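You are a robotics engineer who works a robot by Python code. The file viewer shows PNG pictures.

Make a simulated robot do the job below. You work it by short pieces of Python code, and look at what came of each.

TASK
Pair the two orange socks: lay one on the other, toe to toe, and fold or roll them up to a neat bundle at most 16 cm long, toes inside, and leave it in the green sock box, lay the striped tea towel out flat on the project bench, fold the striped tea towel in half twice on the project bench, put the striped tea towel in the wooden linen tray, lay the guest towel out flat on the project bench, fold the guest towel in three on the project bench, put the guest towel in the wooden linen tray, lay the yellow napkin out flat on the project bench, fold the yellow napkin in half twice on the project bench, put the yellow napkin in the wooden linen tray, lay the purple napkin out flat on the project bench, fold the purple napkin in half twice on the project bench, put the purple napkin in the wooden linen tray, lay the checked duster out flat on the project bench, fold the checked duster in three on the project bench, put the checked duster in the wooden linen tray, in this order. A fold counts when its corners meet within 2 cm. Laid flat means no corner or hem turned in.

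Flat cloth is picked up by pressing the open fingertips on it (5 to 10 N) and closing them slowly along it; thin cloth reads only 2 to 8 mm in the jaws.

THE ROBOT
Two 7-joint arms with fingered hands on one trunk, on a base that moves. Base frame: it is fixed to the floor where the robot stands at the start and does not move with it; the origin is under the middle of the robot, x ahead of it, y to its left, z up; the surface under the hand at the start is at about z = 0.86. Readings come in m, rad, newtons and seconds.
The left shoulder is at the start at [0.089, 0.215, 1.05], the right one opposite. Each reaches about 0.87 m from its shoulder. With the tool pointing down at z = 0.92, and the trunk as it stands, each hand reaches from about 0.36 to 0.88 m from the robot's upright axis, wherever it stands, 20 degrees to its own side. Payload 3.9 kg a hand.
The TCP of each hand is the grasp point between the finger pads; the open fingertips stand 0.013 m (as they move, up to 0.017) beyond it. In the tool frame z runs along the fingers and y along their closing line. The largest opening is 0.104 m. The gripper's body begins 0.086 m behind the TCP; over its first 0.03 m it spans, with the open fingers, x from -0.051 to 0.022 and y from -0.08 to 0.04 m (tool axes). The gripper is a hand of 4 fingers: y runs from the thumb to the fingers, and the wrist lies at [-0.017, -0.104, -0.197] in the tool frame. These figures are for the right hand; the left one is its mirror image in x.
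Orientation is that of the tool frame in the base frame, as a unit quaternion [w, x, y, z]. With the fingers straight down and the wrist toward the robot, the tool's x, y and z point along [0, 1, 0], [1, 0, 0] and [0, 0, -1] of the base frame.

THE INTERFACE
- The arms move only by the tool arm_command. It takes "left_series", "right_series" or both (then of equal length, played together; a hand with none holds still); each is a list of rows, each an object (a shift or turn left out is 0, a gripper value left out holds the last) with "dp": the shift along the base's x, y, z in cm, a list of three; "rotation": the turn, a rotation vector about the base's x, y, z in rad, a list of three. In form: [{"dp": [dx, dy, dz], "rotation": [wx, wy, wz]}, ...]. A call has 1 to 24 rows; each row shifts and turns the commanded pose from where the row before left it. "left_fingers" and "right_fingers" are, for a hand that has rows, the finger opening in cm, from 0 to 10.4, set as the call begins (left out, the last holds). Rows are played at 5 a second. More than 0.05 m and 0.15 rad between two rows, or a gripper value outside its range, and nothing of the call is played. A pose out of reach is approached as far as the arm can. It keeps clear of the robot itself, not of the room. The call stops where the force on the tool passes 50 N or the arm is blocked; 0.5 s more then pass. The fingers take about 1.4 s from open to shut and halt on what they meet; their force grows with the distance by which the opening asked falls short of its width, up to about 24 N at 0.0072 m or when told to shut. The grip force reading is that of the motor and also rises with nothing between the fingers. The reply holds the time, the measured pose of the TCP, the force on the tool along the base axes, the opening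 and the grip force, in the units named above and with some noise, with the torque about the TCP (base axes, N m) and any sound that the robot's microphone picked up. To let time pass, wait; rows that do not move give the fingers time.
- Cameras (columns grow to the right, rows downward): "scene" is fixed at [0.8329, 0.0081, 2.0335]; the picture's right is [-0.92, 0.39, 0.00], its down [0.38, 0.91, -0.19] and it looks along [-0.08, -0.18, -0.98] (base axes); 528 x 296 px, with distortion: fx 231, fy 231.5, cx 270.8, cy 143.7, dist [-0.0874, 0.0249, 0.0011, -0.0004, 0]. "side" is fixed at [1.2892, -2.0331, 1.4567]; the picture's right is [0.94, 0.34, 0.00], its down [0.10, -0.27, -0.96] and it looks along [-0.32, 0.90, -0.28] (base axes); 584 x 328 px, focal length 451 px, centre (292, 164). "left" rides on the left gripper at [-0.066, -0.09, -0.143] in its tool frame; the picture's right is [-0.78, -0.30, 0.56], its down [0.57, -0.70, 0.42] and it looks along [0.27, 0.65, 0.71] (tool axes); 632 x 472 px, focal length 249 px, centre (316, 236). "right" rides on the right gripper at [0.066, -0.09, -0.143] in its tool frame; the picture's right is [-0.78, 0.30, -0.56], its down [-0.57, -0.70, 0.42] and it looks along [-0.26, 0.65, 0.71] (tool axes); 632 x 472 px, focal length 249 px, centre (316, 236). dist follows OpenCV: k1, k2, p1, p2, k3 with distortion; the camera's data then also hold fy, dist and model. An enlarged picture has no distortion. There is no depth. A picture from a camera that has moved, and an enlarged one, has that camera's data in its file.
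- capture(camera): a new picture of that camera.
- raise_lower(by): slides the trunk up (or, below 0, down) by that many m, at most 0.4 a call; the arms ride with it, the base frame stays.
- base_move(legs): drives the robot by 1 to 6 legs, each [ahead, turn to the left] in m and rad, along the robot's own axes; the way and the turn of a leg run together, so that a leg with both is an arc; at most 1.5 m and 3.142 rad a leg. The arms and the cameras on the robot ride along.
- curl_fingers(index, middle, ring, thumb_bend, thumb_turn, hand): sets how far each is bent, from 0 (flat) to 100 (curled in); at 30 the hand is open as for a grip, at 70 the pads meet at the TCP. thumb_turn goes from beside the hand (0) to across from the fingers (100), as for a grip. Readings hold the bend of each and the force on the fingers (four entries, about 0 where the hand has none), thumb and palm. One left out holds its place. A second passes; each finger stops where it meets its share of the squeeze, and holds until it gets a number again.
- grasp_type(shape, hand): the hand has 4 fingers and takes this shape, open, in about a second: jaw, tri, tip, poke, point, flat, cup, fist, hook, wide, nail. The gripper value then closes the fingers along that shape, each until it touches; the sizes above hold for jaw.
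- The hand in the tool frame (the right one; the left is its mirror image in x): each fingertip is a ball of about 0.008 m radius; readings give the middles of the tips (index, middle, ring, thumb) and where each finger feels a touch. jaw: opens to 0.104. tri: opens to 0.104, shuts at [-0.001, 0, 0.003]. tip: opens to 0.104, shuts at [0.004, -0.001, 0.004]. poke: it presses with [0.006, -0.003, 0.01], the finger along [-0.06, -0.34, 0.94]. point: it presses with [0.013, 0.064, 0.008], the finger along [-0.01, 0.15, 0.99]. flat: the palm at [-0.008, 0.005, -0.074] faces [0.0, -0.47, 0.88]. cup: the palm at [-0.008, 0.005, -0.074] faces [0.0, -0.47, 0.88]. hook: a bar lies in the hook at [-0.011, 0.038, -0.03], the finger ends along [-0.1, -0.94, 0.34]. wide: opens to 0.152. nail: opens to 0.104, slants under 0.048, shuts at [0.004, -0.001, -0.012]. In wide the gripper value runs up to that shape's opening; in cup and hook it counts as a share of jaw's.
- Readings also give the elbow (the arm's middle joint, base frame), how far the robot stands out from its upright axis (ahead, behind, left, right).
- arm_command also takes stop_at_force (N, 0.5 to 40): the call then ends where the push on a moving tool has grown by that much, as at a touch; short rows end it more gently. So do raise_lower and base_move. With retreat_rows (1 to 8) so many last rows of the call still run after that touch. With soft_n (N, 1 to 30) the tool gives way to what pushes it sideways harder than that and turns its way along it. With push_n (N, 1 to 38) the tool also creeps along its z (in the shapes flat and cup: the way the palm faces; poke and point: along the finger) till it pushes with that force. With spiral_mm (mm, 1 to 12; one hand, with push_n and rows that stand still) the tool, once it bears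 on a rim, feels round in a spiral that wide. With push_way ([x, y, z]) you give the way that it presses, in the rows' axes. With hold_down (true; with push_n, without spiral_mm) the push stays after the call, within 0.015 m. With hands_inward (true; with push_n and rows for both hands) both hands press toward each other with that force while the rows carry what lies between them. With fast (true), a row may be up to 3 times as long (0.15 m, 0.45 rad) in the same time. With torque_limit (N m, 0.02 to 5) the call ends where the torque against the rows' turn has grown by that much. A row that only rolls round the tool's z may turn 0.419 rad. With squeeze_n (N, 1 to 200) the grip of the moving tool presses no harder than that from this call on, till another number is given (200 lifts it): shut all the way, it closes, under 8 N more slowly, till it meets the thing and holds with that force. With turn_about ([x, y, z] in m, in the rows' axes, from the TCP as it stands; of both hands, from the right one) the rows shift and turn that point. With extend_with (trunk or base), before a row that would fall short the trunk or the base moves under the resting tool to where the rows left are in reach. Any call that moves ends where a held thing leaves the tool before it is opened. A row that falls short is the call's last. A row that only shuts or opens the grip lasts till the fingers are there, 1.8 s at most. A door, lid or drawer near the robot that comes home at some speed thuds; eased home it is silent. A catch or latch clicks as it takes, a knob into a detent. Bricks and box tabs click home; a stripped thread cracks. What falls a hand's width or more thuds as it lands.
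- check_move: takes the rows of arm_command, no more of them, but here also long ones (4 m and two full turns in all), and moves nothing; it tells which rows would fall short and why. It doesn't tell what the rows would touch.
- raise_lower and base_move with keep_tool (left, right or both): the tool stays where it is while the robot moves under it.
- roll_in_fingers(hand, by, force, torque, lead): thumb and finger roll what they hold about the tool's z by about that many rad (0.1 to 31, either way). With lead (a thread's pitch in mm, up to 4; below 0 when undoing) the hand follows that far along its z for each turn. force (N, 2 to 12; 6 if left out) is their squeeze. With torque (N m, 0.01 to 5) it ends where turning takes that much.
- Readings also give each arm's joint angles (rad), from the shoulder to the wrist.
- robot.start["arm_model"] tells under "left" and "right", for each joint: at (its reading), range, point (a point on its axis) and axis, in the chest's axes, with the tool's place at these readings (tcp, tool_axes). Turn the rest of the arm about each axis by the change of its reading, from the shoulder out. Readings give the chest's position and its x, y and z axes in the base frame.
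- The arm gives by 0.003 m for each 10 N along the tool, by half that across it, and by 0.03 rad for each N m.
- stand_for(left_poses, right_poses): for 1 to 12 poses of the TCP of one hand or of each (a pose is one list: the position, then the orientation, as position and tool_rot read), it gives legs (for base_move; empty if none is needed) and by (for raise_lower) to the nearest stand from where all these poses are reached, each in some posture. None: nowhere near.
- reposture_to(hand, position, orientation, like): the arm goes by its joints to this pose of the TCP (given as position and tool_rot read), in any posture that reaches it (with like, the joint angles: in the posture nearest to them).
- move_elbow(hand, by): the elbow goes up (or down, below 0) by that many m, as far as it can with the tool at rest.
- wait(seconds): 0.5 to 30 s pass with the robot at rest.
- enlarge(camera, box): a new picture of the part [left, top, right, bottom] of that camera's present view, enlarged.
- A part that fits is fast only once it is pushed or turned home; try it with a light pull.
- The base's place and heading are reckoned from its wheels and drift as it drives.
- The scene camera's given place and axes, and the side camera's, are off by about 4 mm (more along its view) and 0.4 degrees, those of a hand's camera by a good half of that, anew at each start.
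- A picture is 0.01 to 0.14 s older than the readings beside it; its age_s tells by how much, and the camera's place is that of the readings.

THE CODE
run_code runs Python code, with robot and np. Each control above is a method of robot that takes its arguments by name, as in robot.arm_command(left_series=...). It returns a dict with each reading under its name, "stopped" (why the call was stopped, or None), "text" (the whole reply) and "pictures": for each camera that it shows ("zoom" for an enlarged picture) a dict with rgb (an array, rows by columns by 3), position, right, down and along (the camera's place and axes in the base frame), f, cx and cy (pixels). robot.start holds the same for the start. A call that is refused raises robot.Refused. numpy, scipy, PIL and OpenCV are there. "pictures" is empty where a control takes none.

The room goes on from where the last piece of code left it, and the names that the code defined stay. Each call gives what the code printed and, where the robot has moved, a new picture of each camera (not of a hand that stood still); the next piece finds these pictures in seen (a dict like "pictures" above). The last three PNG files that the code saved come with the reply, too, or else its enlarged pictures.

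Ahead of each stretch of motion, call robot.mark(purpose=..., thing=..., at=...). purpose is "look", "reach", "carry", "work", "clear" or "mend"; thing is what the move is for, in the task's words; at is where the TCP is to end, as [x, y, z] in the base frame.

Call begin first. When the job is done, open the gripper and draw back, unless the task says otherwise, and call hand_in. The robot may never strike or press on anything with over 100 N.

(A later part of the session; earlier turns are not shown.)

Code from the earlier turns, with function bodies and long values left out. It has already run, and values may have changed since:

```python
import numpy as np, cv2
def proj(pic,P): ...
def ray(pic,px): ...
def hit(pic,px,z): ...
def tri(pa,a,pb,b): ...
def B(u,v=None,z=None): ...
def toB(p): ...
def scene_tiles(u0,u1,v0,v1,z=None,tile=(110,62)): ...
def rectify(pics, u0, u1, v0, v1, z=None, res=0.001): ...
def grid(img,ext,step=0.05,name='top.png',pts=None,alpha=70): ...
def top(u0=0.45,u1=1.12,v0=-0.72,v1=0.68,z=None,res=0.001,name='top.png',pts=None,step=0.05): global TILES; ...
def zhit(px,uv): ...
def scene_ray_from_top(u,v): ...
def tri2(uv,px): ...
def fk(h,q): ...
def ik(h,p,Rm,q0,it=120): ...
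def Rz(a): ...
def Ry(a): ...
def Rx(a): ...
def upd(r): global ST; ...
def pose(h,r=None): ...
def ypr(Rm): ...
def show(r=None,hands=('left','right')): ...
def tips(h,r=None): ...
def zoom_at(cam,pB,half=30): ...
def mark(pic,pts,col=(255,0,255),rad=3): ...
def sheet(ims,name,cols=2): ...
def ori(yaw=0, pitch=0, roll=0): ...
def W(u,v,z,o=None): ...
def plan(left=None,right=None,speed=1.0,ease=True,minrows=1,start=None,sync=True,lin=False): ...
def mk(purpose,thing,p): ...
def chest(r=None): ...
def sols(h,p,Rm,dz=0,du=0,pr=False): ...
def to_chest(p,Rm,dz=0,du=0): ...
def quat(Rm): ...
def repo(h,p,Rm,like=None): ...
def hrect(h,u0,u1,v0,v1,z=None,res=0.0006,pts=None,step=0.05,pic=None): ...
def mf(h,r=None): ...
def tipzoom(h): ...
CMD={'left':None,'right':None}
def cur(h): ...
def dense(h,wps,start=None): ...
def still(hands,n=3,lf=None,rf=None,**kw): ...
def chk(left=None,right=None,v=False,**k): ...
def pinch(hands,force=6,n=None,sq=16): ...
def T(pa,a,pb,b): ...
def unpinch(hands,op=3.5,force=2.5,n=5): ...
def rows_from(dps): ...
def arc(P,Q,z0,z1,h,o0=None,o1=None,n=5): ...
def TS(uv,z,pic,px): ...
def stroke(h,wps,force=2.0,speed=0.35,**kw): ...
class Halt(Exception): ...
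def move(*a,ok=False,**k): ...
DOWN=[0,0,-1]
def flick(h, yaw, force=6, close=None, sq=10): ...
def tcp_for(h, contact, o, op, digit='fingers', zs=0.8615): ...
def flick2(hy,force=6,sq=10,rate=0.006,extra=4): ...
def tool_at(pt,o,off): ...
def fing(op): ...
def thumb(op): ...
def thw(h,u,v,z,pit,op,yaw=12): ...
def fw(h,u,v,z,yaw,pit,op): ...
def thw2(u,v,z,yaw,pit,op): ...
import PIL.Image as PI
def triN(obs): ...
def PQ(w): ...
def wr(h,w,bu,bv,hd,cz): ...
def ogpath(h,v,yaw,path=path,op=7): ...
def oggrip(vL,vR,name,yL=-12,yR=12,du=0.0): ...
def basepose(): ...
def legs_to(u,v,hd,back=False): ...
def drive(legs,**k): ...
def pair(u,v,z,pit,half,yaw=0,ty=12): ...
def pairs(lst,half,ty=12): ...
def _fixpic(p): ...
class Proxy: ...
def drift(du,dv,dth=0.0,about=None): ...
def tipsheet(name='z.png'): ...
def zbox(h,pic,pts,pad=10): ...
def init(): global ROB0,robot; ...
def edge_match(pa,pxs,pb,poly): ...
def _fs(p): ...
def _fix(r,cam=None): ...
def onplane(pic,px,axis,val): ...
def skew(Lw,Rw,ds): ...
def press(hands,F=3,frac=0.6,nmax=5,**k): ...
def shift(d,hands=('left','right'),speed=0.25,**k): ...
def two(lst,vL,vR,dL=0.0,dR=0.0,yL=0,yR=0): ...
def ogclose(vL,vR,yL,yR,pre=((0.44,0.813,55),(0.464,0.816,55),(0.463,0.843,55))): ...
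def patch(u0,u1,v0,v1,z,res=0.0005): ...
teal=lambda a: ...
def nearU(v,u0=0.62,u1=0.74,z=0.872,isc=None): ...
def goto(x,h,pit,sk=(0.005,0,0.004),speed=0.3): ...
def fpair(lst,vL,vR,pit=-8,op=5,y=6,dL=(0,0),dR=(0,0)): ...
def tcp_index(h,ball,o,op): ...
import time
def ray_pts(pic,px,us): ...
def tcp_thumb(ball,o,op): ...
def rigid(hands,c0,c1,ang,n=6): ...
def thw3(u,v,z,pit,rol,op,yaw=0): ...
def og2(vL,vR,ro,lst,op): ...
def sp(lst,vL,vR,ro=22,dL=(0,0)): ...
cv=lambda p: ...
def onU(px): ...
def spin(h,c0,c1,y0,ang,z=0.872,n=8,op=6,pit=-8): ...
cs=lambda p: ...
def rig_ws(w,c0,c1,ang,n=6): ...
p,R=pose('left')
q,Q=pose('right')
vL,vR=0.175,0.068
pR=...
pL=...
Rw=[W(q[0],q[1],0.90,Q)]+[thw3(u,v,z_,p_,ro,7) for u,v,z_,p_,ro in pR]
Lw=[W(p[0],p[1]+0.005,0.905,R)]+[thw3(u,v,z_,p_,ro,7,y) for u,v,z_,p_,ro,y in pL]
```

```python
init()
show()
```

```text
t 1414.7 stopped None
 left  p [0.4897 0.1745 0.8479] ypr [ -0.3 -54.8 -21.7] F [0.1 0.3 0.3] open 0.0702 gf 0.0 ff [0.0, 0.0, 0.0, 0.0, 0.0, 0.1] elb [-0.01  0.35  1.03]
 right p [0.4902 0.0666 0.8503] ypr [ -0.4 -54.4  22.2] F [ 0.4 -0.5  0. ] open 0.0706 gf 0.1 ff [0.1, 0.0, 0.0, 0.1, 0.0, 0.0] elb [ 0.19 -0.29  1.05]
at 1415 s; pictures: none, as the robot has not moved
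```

```python
init()
vL,vR=0.175,0.068
mk('reach','yellow napkin',(0.49,0.12,0.88))
move(*og2(vL,vR,22,[(0.470,0.825),(0.467,0.843)],7),speed=0.3)
move(*og2(vL,vR,22,[(0.466,0.859)],3.5),lf=3.5,rf=3.5,minrows=3,speed=0.3)
show()
a=zoom_at('side',B(0.47,0.12,0.865),50); b=zoom_at('scene',B(0.50,0.12,0.865),30)
sheet([PI.fromarray(a['rgb']),PI.fromarray(b['rgb'])],'s.png')
```

```text
t 1417.0 stopped None
 left  p [0.4814 0.1757 0.8841] ypr [ -0.3 -54.8 -21.6] F [-0.   0.6  0.3] open 0.04 gf 0.1 ff [0.0, 0.0, 0.1, 0.1, 0.0, 0.0] elb [-0.02  0.35  1.04]
 right p [0.4784 0.066  0.8846] ypr [ -0.3 -54.5  22.1] F [-0.6 -0.5 -0.4] open 0.0363 gf 0.0 ff [0.0, 0.0, 0.0, 0.1, 0.0, 0.1] elb [ 0.18 -0.31  1.06]
at 1418 s; pictures: scene, right, left, side, s.png
```

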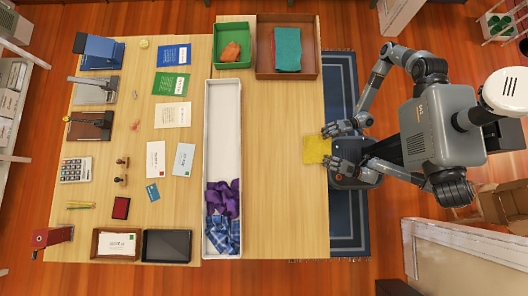

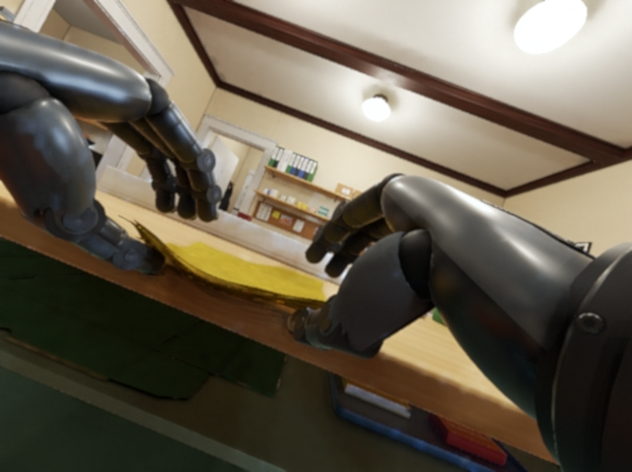

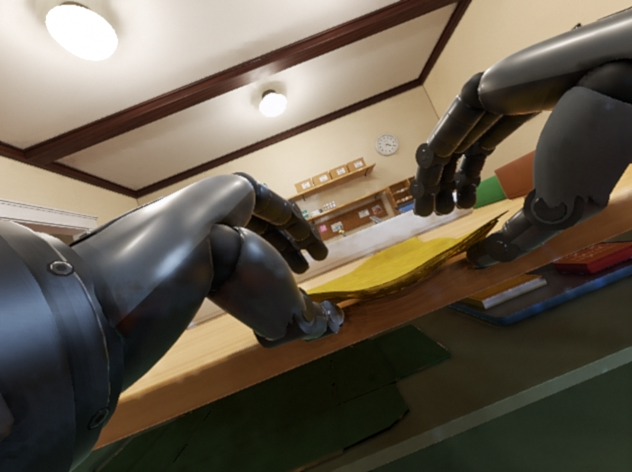

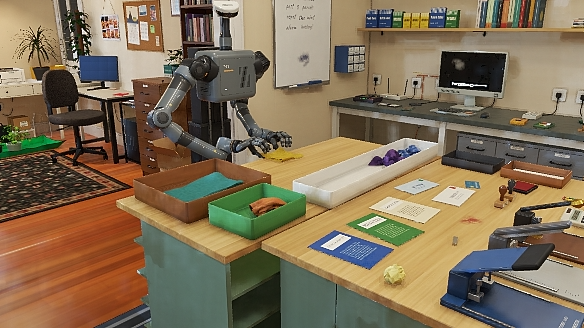

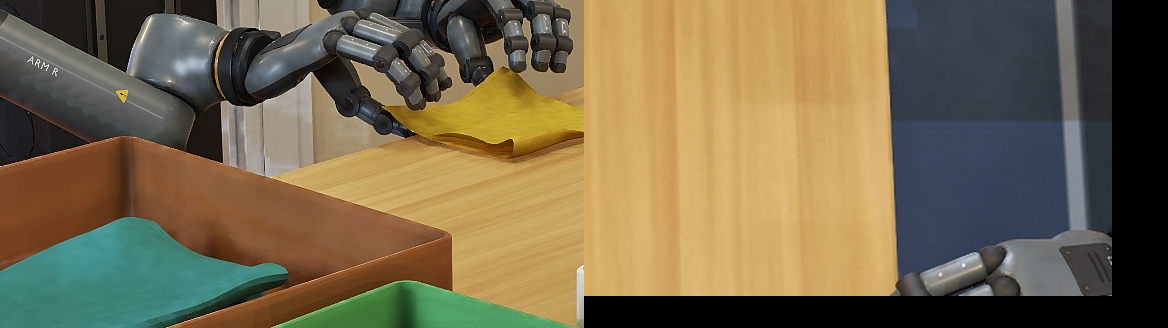

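```python
init()
move(*og2(vL,vR,22,[(0.470,0.874)],0),lf=0,rf=0,minrows=4,hold=6,squeeze_n=18,speed=0.3)
show()
a=zoom_at('side',(0.47,0.12,0.875),40); b=zoom_at('scene',(0.50,0.12,0.865),30)
sheet([PI.fromarray(a['rgb']),PI.fromarray(b['rgb'])],'s.png')
```

```text
t 1420.2 stopped None
 left  p [0.4714 0.1763 0.8821] ypr [  0.4 -55.4 -22.5] F [ 1.1 -0.6  0.2] open 0.0 gf 18.1 ff [0.0, 0.0, 0.1, 0.0, 0.0, 0.1] elb [-0.03  0.35  1.05]
 right p [0.4728 0.0679 0.8825] ypr [  0.3 -54.9  21.2] F [-0.  -0.7  0.6] open 0.0 gf 18.3 ff [0.0, 0.0, 0.0, 0.0, 0.1, 0.0] elb [ 0.18 -0.31  1.06]
at 1420 s; pictures: scene, right, left, side, s.png
```

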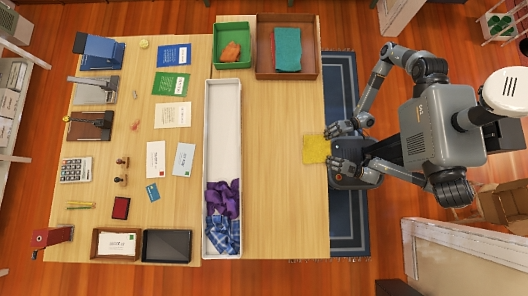

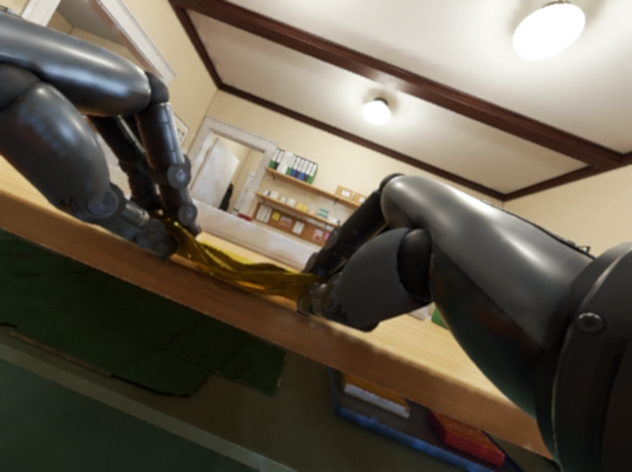

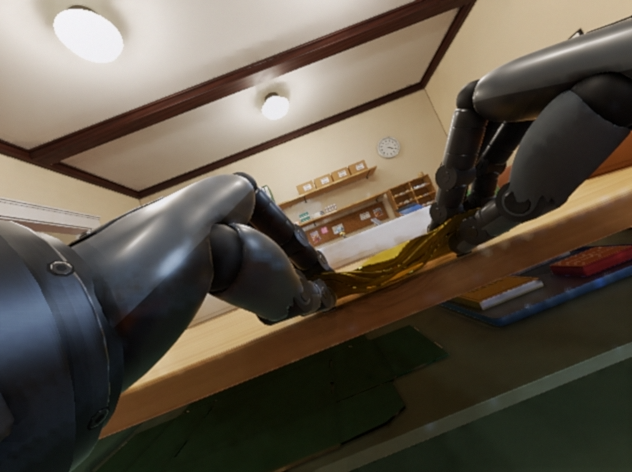

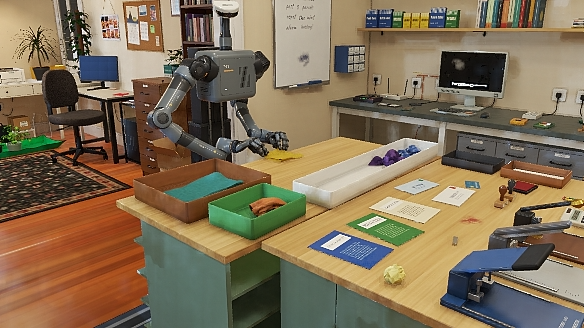

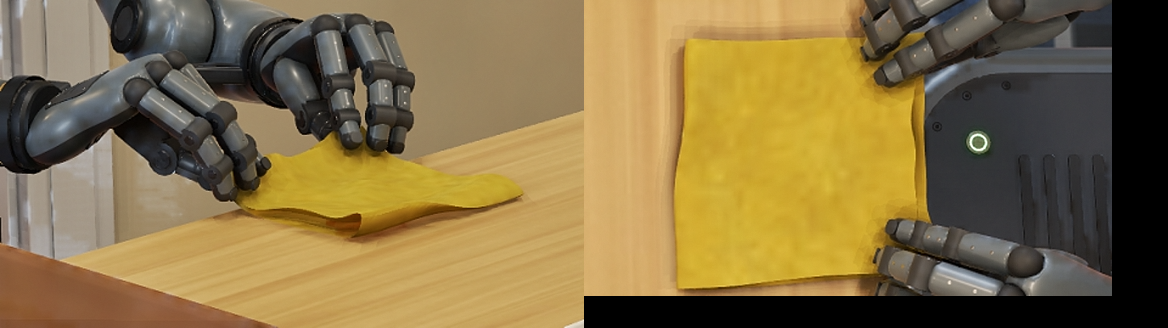

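```python
init()
L_,R_=sp([(0.49,0.925,48),(0.535,0.975,34),(0.58,1.04,22),(0.605,1.10,12)],vL+0.001,vR-0.001)
print(chk(L_,R_))
mk('carry','yellow napkin',(0.605,0.12,1.10))
move(L_,R_,speed=0.4)
time.sleep(2)
show()
a=zoom_at('side',(0.60,0.12,1.03),50); b=zoom_at('scene',(0.60,0.12,1.05),35)
sheet([PI.fromarray(a['rgb']),PI.fromarray(b['rgb'])],'s.png')
```

```text
True
t 1424.4 stopped None
 left  p [0.6065 0.1754 1.1015] ypr [ -0.1 -11.7 -22.2] F [-0.2  0.  -0.4] open 0.0 gf 18.0 ff [0.0, 0.1, 0.0, 0.0, 0.0, 0.0] elb [0.26 0.39 0.99]
 right p [0.6053 0.0685 1.0983] ypr [  0.1 -12.2  21.7] F [-0.1 -0.1 -0.7] open 0.0 gf 18.1 ff [0.0, 0.0, 0.0, 0.0, 0.0, 0.0] elb [ 0.32 -0.33  1.17]
at 1425 s; pictures: scene, right, left, side, s.png
```

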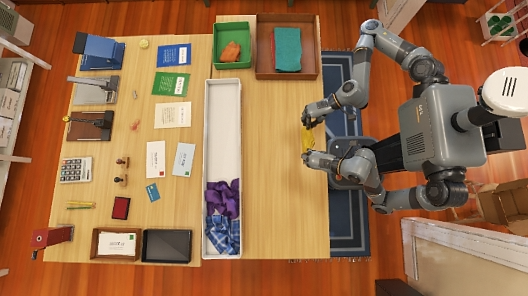

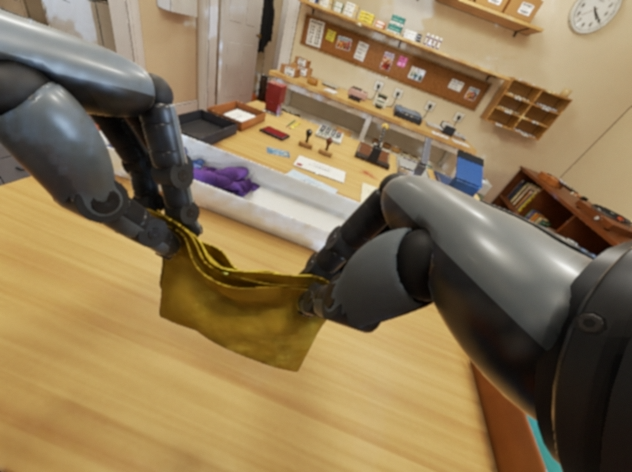

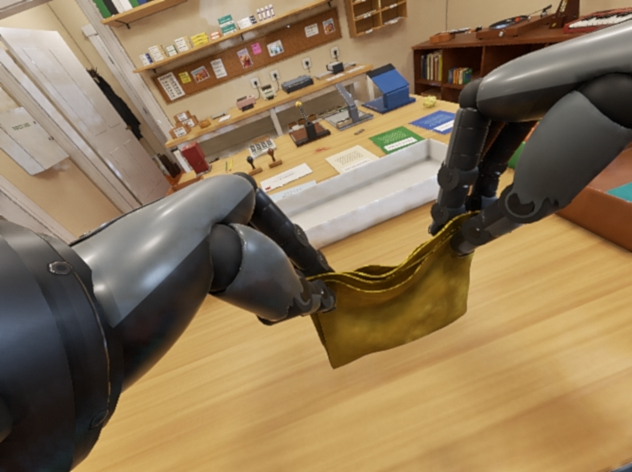

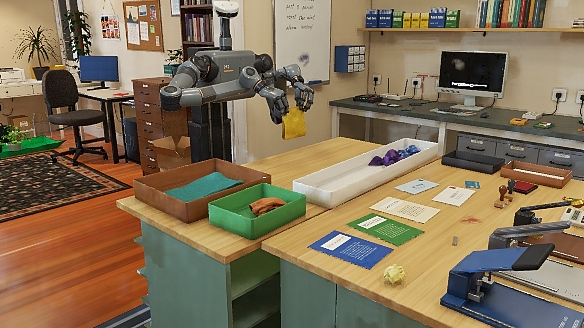

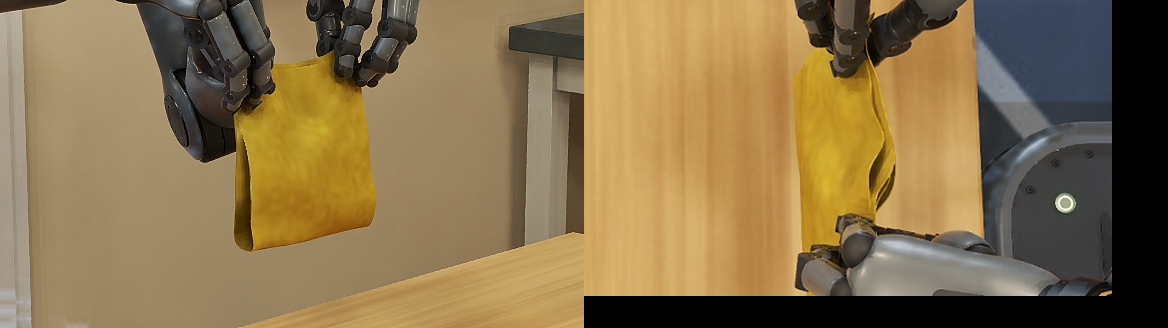

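```python
init()
top(0.48,0.88,-0.66,-0.22,z=0.89,res=0.0006,name='top.png')
a=zoom_at('side',(0.68,-0.44,0.90),70)
PI.fromarray(a['rgb']).save('s.png')
print(basepose(), legs_to(0.155,-0.14,-25))
for h in ['left','right']:
    print(h,np.round(tips(h),3))
```

```text
(np.float64(0.0960615108987657), np.float64(0.12669947516096264), np.float64(0.003575533306316959)) [[0.0, -1.3533622818139672], [0.2731343177791272, 0.0], [0.0, 0.9169675639866748]]
left [[0.609 0.167 1.101]
 [0.614 0.184 1.093]
 [0.609 0.202 1.091]
 [0.594 0.175 1.095]]
right [[0.609 0.076 1.098]
 [0.611 0.061 1.089]
 [0.607 0.042 1.088]
 [0.595 0.07  1.092]]
at 1425 s; pictures: top.png, s.png
```

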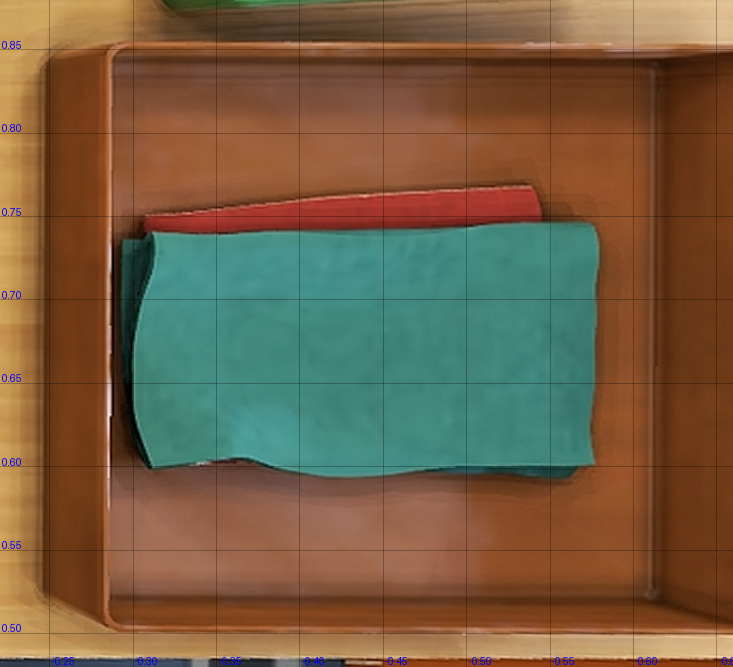

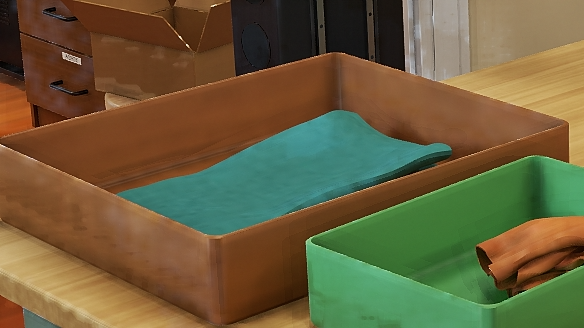

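```python
init()
mk('carry','yellow napkin',(0.62,-0.40,1.10))
drive(legs_to(0.155,-0.14,-25))
show()
tipsheet('s.png')
```

```text
base [  0.155  -0.144 -24.462] None
t 1432.3 stopped None
 left  p [ 0.643  -0.3056  1.0999] ypr [-24.7 -11.8 -22. ] F [ 0.7 -0.8 -0.5] open 0.0 gf 18.4 ff [0.0, 0.0, 0.0, 0.1, 0.0, 0.0] elb [0.42 0.03 0.99]
 right p [ 0.5963 -0.4037  1.0988] ypr [-24.3 -12.1  21.8] F [ 0.3 -0.3  0.3] open 0.0 gf 17.8 ff [0.0, 0.1, 0.0, 0.1, 0.0, 0.1] elb [ 0.18 -0.65  1.17]
at 1432 s; pictures: scene, right, left, side, s.png
```

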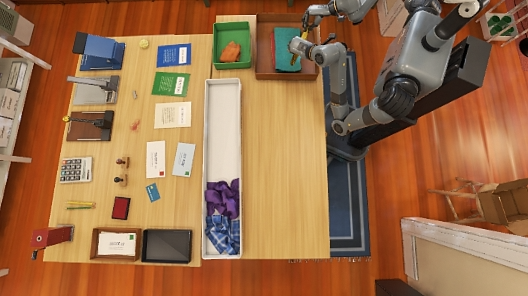

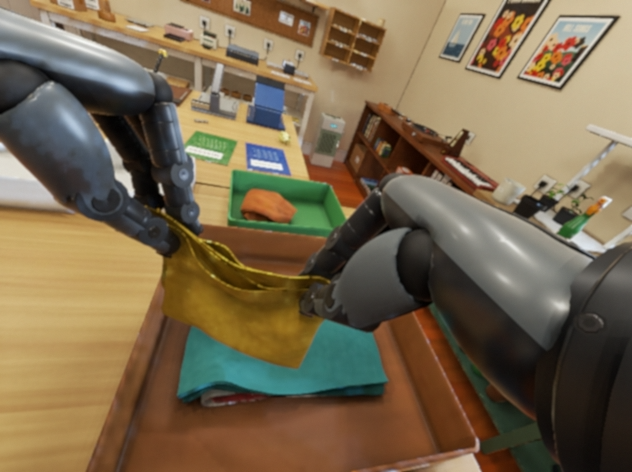

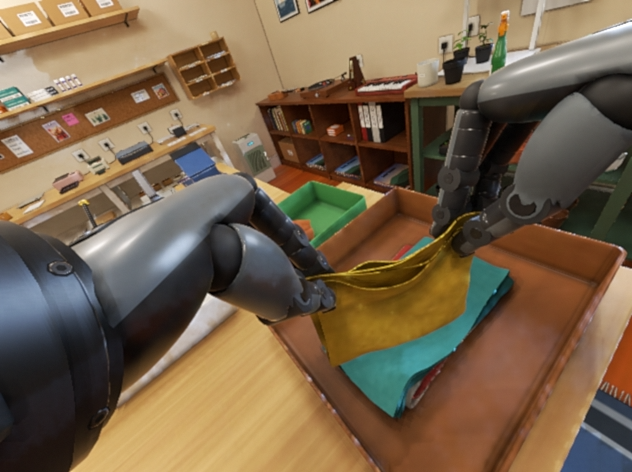

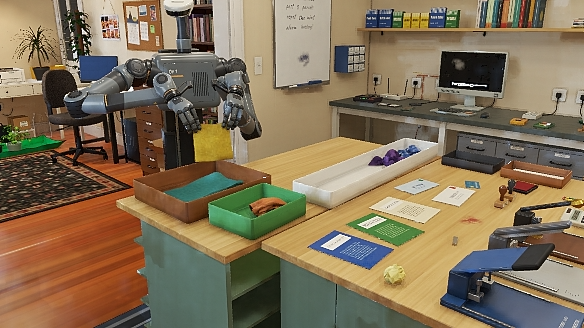

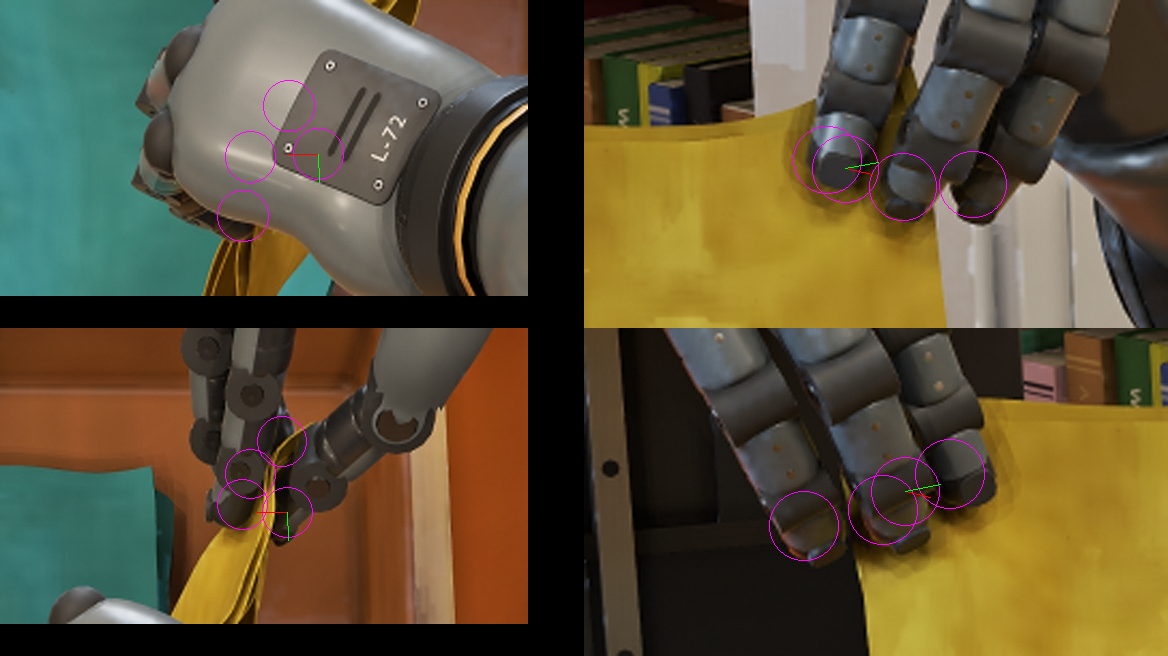

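```python
init()
vL,vR=-0.444,-0.552
pl,pr=pose('left')[0],pose('right')[0]; c0=(pl[:2]+pr[:2])/2
L1,R1=rigid(['left','right'],c0,(0.748,-0.498),24.5,n=4)
L2,R2=sp([(0.75,1.06,13)],vL,vR)
L3,R3=sp([(0.745,1.028,15),(0.72,1.006,18),(0.68,0.966,22),(0.648,0.934,25),(0.626,0.913,25)],vL,vR)
print(chk(L1+L2+L3,R1+R2+R3))
```

```text
True
at 1432 s; pictures: scene, side
```

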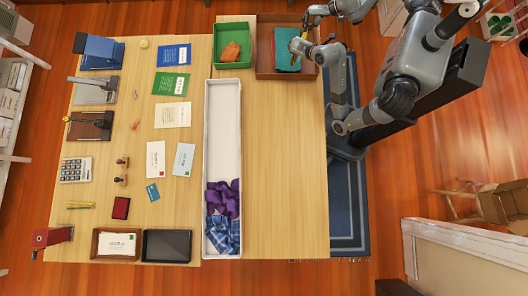

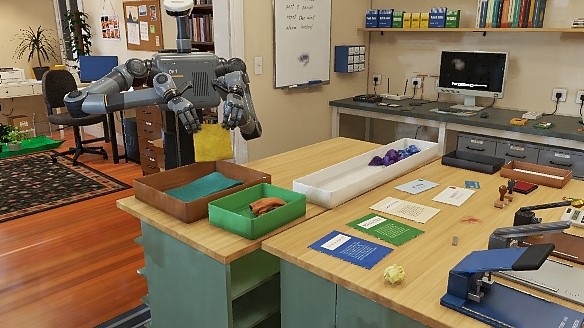

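```python
init()
mk('carry','yellow napkin',(0.626,-0.498,0.913))
move(L1+L2,R1+R2,speed=0.4)
time.sleep(2)
show()
a=zoom_at('side',(0.72,-0.49,0.97),70); b=zoom_at('scene',(0.72,-0.49,0.95),40)
sheet([PI.fromarray(a['rgb']),PI.fromarray(b['rgb'])],'s.png')
```

```text
OFF left [-0.0015  0.0005  0.0055] 
t 1436.1 stopped None
 left  p [ 0.7485 -0.4435  1.0655] ypr [ -0.1 -13.1 -22.3] F [-0.1 -0.8  0.7] open 0.0 gf 18.3 ff [0.0, 0.1, 0.0, 0.0, 0.0, 0.1] elb [ 0.52 -0.05  1.06]
 right p [ 0.7492 -0.5533  1.0636] ypr [ -0.1 -12.8  21.9] F [ 0.9 -0.2 -0.2] open 0.0 gf 18.3 ff [0.1, 0.0, 0.0, 0.0, 0.0, 0.0] elb [ 0.25 -0.64  1.19]
at 1437 s; pictures: scene, right, left, side, s.png
```

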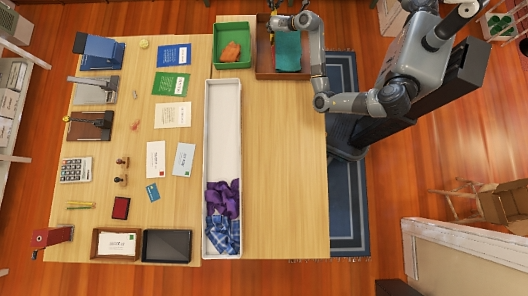

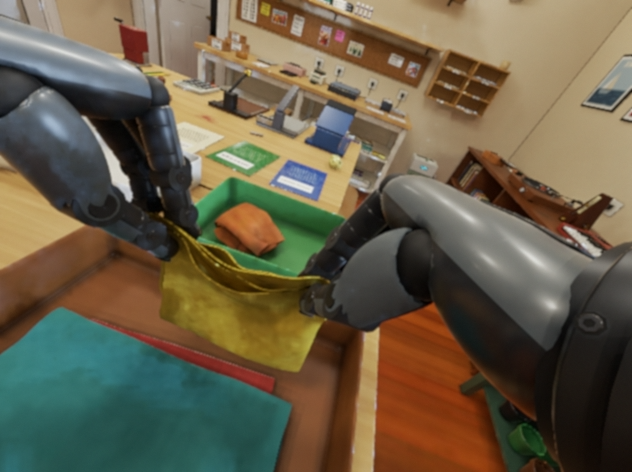

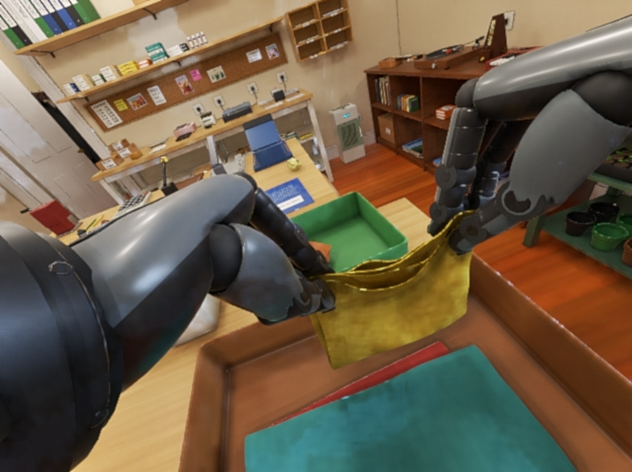

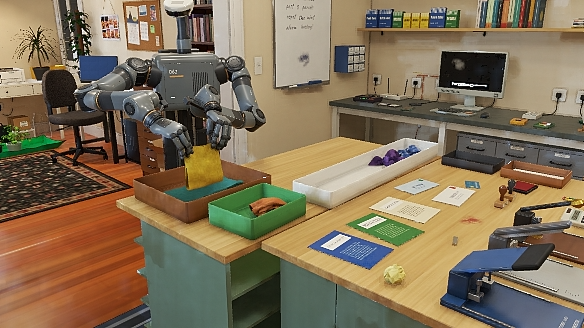

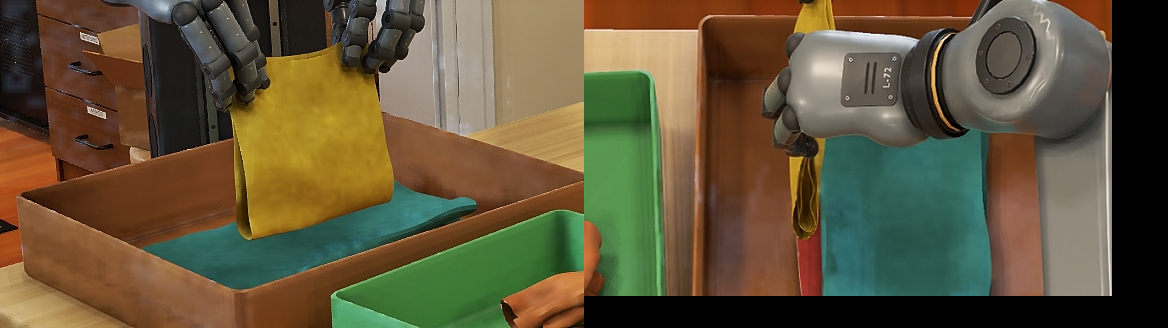

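```python
init()
pr=robot.capture(camera='right')['pictures']['right']; pl=robot.capture(camera='left')['pictures']['left']
print(T(pr,(161,316),pl,(331,367)), T(pr,(300,371),pl,(466,314)))
print('teal far right',T(pr,(291,403),pl,(477,346)),'far left',T(pr,(68,308),pl,(245,436)))
```

```text
(array([ 0.75 , -0.422,  0.942]), np.float64(0.0046)) (array([ 0.754, -0.576,  0.932]), np.float64(0.0002))
teal far right (array([ 0.74 , -0.582,  0.884]), np.float64(0.0009)) far left (array([ 0.751, -0.293,  0.87 ]), np.float64(0.0035))
at 1437 s; pictures: none, as the robot has not moved
```

```python
init()
L3,R3=sp([(0.738,1.02,15),(0.715,1.0,18),(0.676,0.962,22),(0.645,0.932,25),(0.625,0.915,25)],vL,vR)
move(L3,R3,speed=0.25)
show()
a=zoom_at('side',(0.68,-0.49,0.92),60); b=zoom_at('scene',(0.68,-0.49,0.90),35)
sheet([PI.fromarray(a['rgb']),PI.fromarray(b['rgb'])],'s.png')
```

```text
t 1441.0 stopped None
 left  p [ 0.6261 -0.4434  0.9134] ypr [ -0.  -24.8 -22.2] F [-0.9  0.1 -0.6] open 0.0 gf 18.0 ff [0.0, 0.0, 0.1, 0.0, 0.1, 0.0] elb [ 0.45 -0.01  1.01]
 right p [ 0.6263 -0.5501  0.9152] ypr [  0.  -25.1  21.8] F [-0.1 -0.1  0.2] open 0.0 gf 17.6 ff [0.0, 0.0, 0.0, 0.0, 0.0, 0.1] elb [ 0.13 -0.65  1.15]
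at 1441 s; pictures: scene, right, left, side, s.png
```

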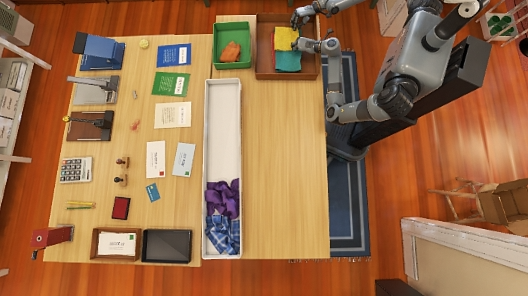

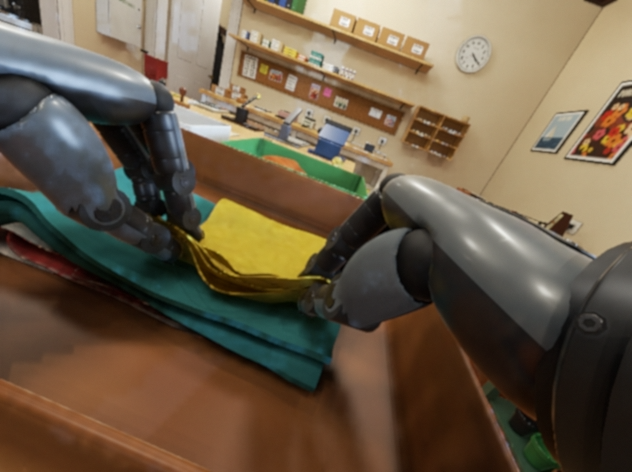

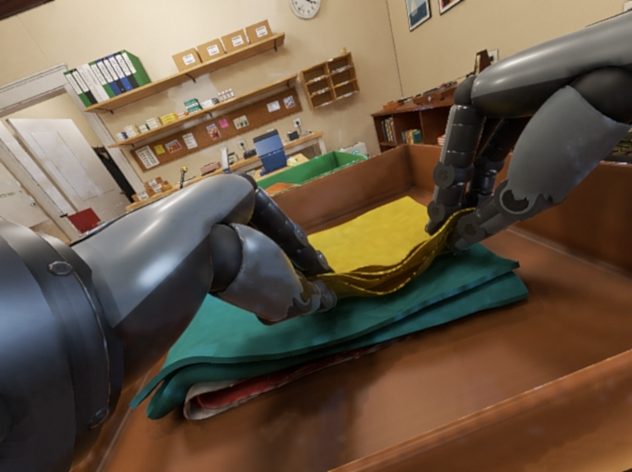

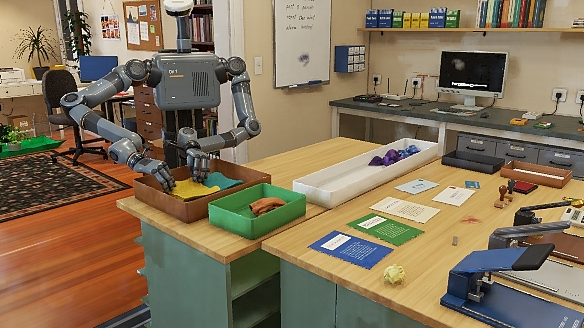

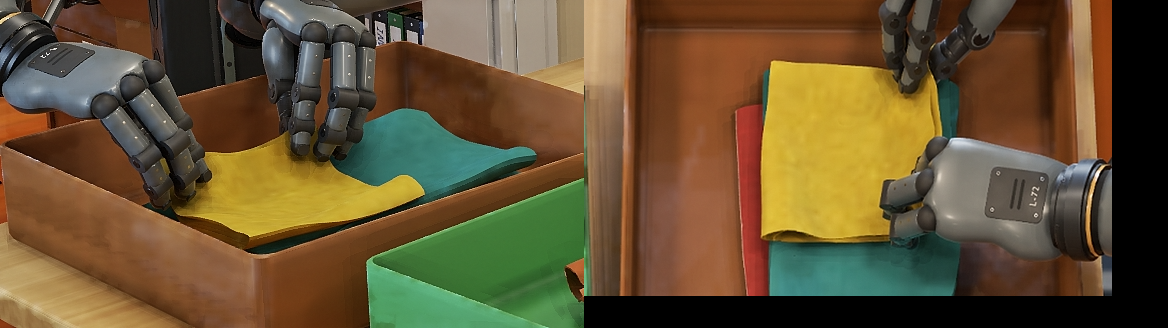

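```python
init()
mk('clear','yellow napkin',(0.60,-0.498,1.02))
move(*sp([(0.623,0.919,25)],vL,vR),lf=2.6,rf=2.6,minrows=4,speed=0.25)
move(*sp([(0.606,0.922,24),(0.594,0.935,22),(0.585,0.975,20)],vL,vR),speed=0.25)
time.sleep(1.5)
show()
a=zoom_at('side',(0.68,-0.49,0.92),50); b=zoom_at('scene',(0.68,-0.49,0.90),30)
sheet([PI.fromarray(a['rgb']),PI.fromarray(b['rgb'])],'s.png')
```

```text
t 1444.5 stopped None
 left  p [ 0.5856 -0.4456  0.9751] ypr [  0.  -20.3 -21.6] F [ 0.3  0.1 -0.2] open 0.0264 gf 0.1 ff [0.1, 0.0, 0.0, 0.0, 0.1, 0.0] elb [ 0.44 -0.03  1.  ]
 right p [ 0.5846 -0.5523  0.9762] ypr [ -0.1 -20.2  22.2] F [ 0.9 -0.7 -0.1] open 0.0261 gf 0.1 ff [0.0, 0.0, 0.1, 0.0, 0.0, 0.0] elb [ 0.09 -0.66  1.2 ]
at 1444 s; pictures: scene, right, left, side, s.png
```

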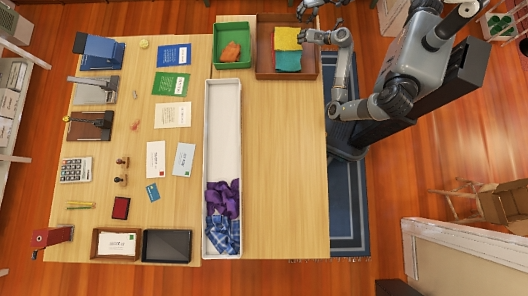

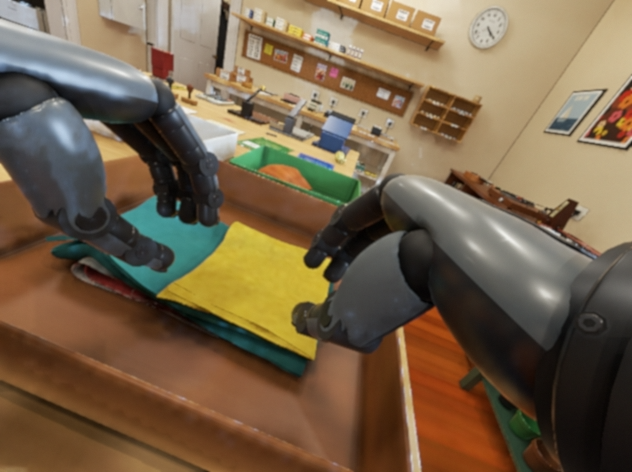

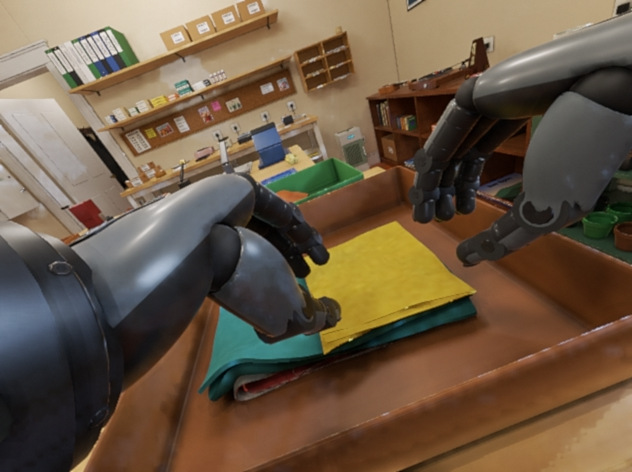

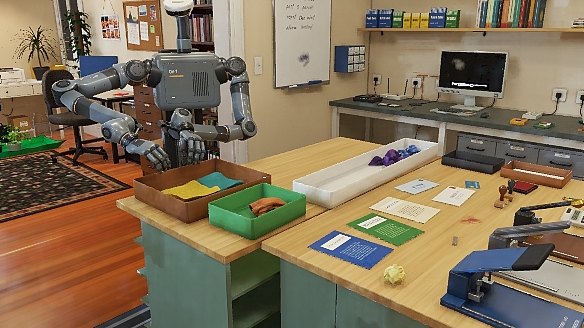

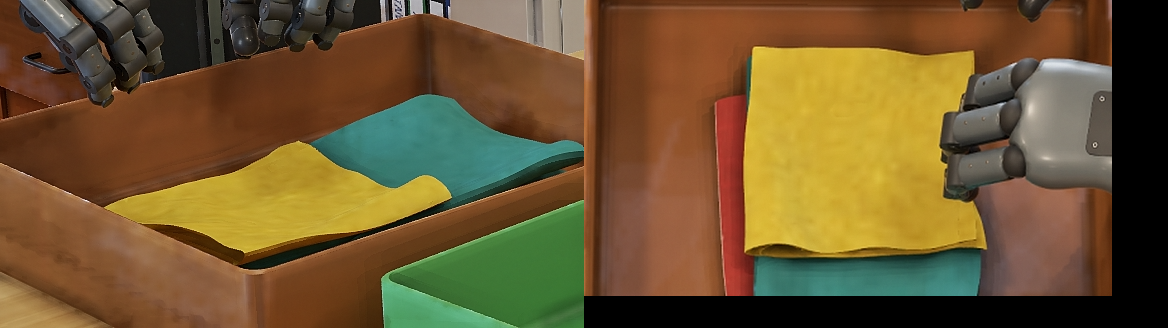

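```python
init()
a=zoom_at('left',(0.605,-0.425,0.90),50); b=zoom_at('right',(0.605,-0.425,0.90),50); c=zoom_at('scene',(0.61,-0.425,0.90),14)
d=zoom_at('left',(0.605,-0.575,0.89),50)
sheet([PI.fromarray(x['rgb']) for x in (a,b,c,d)],'s.png')
top(0.86,1.12,0.18,0.68,z=0.89,res=0.0005,name='top.png')
e=zoom_at('side',(1.0,0.40,0.92),45); PI.fromarray(e['rgb']).save('z.png')
```

```text
at 1444 s; pictures: s.png, top.png, z.png
```

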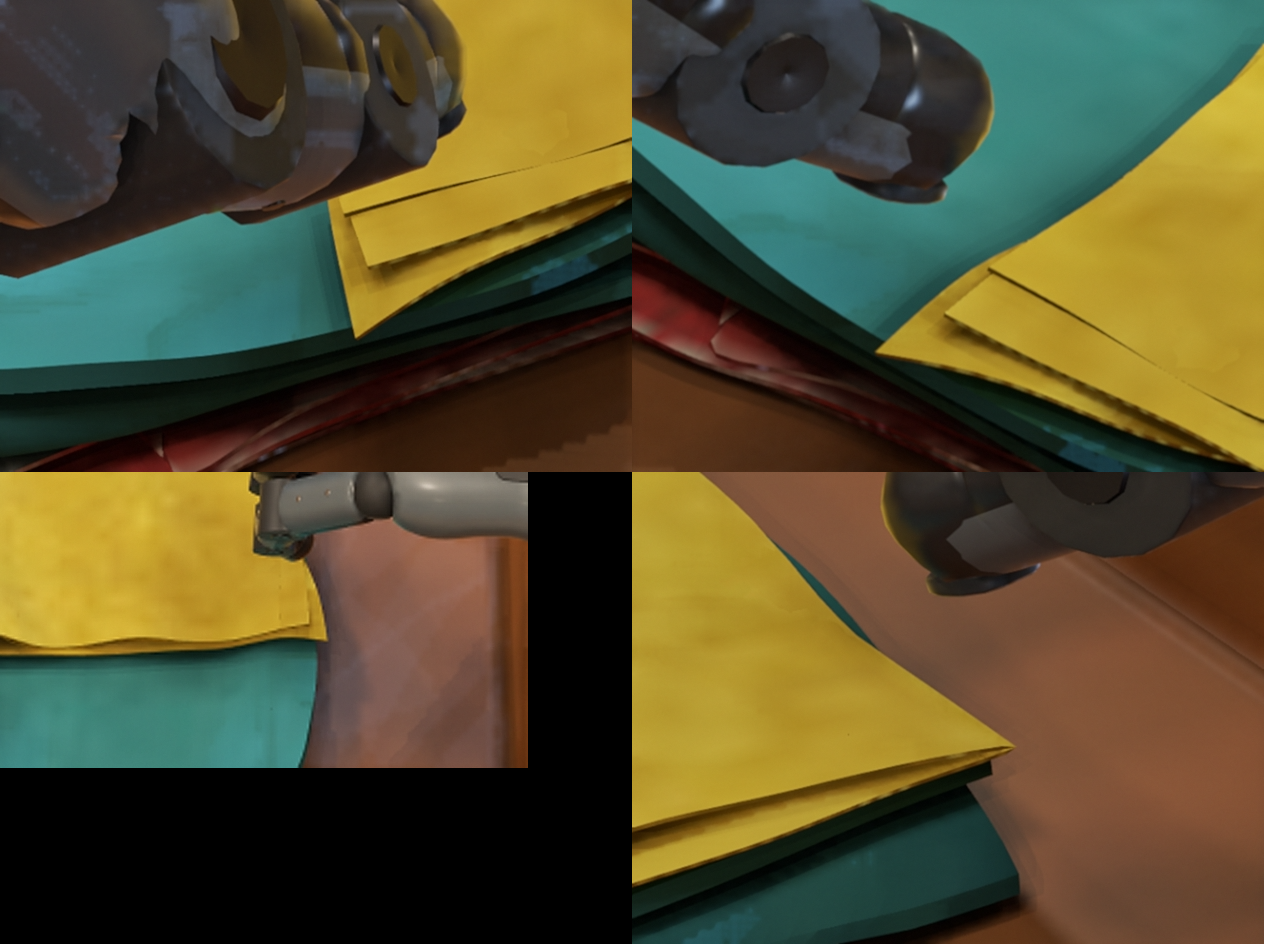

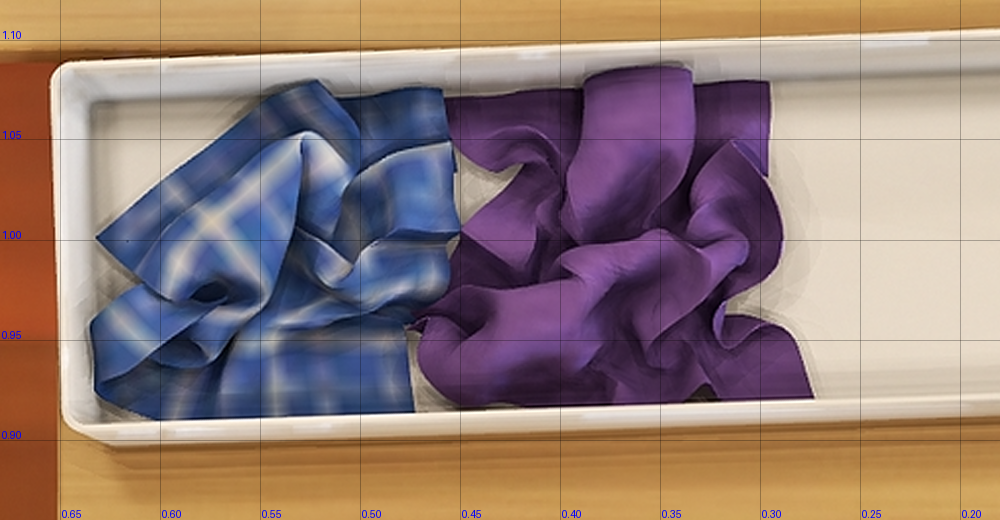

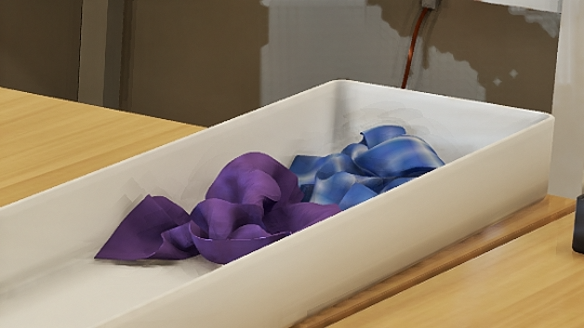

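```python
init()
P=[T(a,pa,b,pb) for pa,pb in (((343,212),(357,268)),((368,266),(313,314)),((357,338),(245,352)))]
for p in P: print(p)
import itertools
def Tp(a,pa,b,pb): return np.array(T(a,pa,b,pb)[0])
print([ (i,j,round(float(np.linalg.norm(P[i][0]-P[j][0])),4)) for i,j in itertools.combinations(range(3),2)])
a2=zoom_at('left',(0.60,-0.43,0.90),25); b2=zoom_at('right',(0.60,-0.43,0.90),25); s2=zoom_at('side',(0.605,-0.425,0.90),14)
sheet([PI.fromarray(x['rgb']) for x in (a2,b2,s2)],'s.png')
```

```text
(array([ 0.609, -0.429,  0.897]), np.float64(0.0042))
(array([ 0.598, -0.431,  0.898]), np.float64(0.004))
(array([ 0.59 , -0.426,  0.894]), np.float64(0.0038))
[(0, 1, 0.0112), (0, 2, 0.0195), (1, 2, 0.0102)]
at 1444 s; pictures: s.png
```

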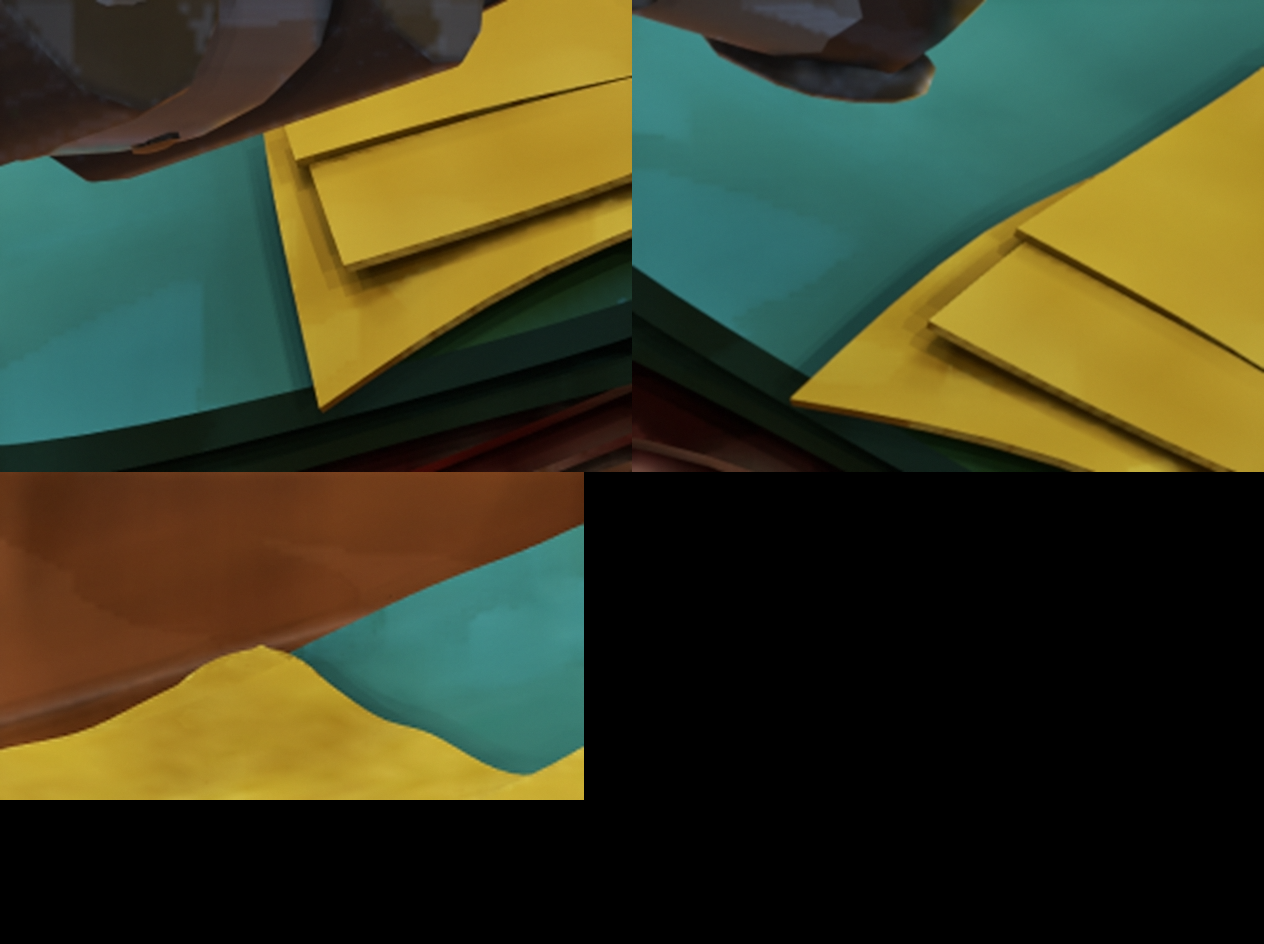

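```python
init()
c=zoom_at('scene',(0.60,-0.43,0.90),10)
PI.fromarray(c['rgb']).resize((1056,592),PI.BICUBIC).save('s.png')
print(c['f'])
for nm,pic,pxs in (('L',a2,[(297,161),(347,266),(320,406)]),('R',b2,[(1016-632,233),(928-632,322),(790-632,399)])):
    Q=[np.array(onplane(pic,p,2,z)) for p,z in zip(pxs,(0.899,0.898,0.895))]
    print(nm,np.round(Q,4),[round(float(np.linalg.norm(Q[i]-Q[j])),4) for i,j in ((0,1),(1,2),(0,2))])
P=[T(a2,pa,b2,pb) for pa,pb in (((297,161),(384,233)),((347,266),(296,322)),((320,406),(158,399)))]
print(P)
```

```text
3307.6
L [[ 0.609 -0.429  0.899]
 [ 0.6   -0.431  0.898]
 [ 0.592 -0.426  0.895]] [0.0093, 0.0099, 0.0177]
R [[ 0.604 -0.432  0.899]
 [ 0.595 -0.432  0.898]
 [ 0.587 -0.427  0.895]] [0.0091, 0.0099, 0.0182]
[(array([ 0.609, -0.429,  0.896]), np.float64(0.004)), (array([ 0.597, -0.431,  0.898]), np.float64(0.0039)), (array([ 0.59 , -0.426,  0.894]), np.float64(0.0041))]
at 1444 s; pictures: s.png
```

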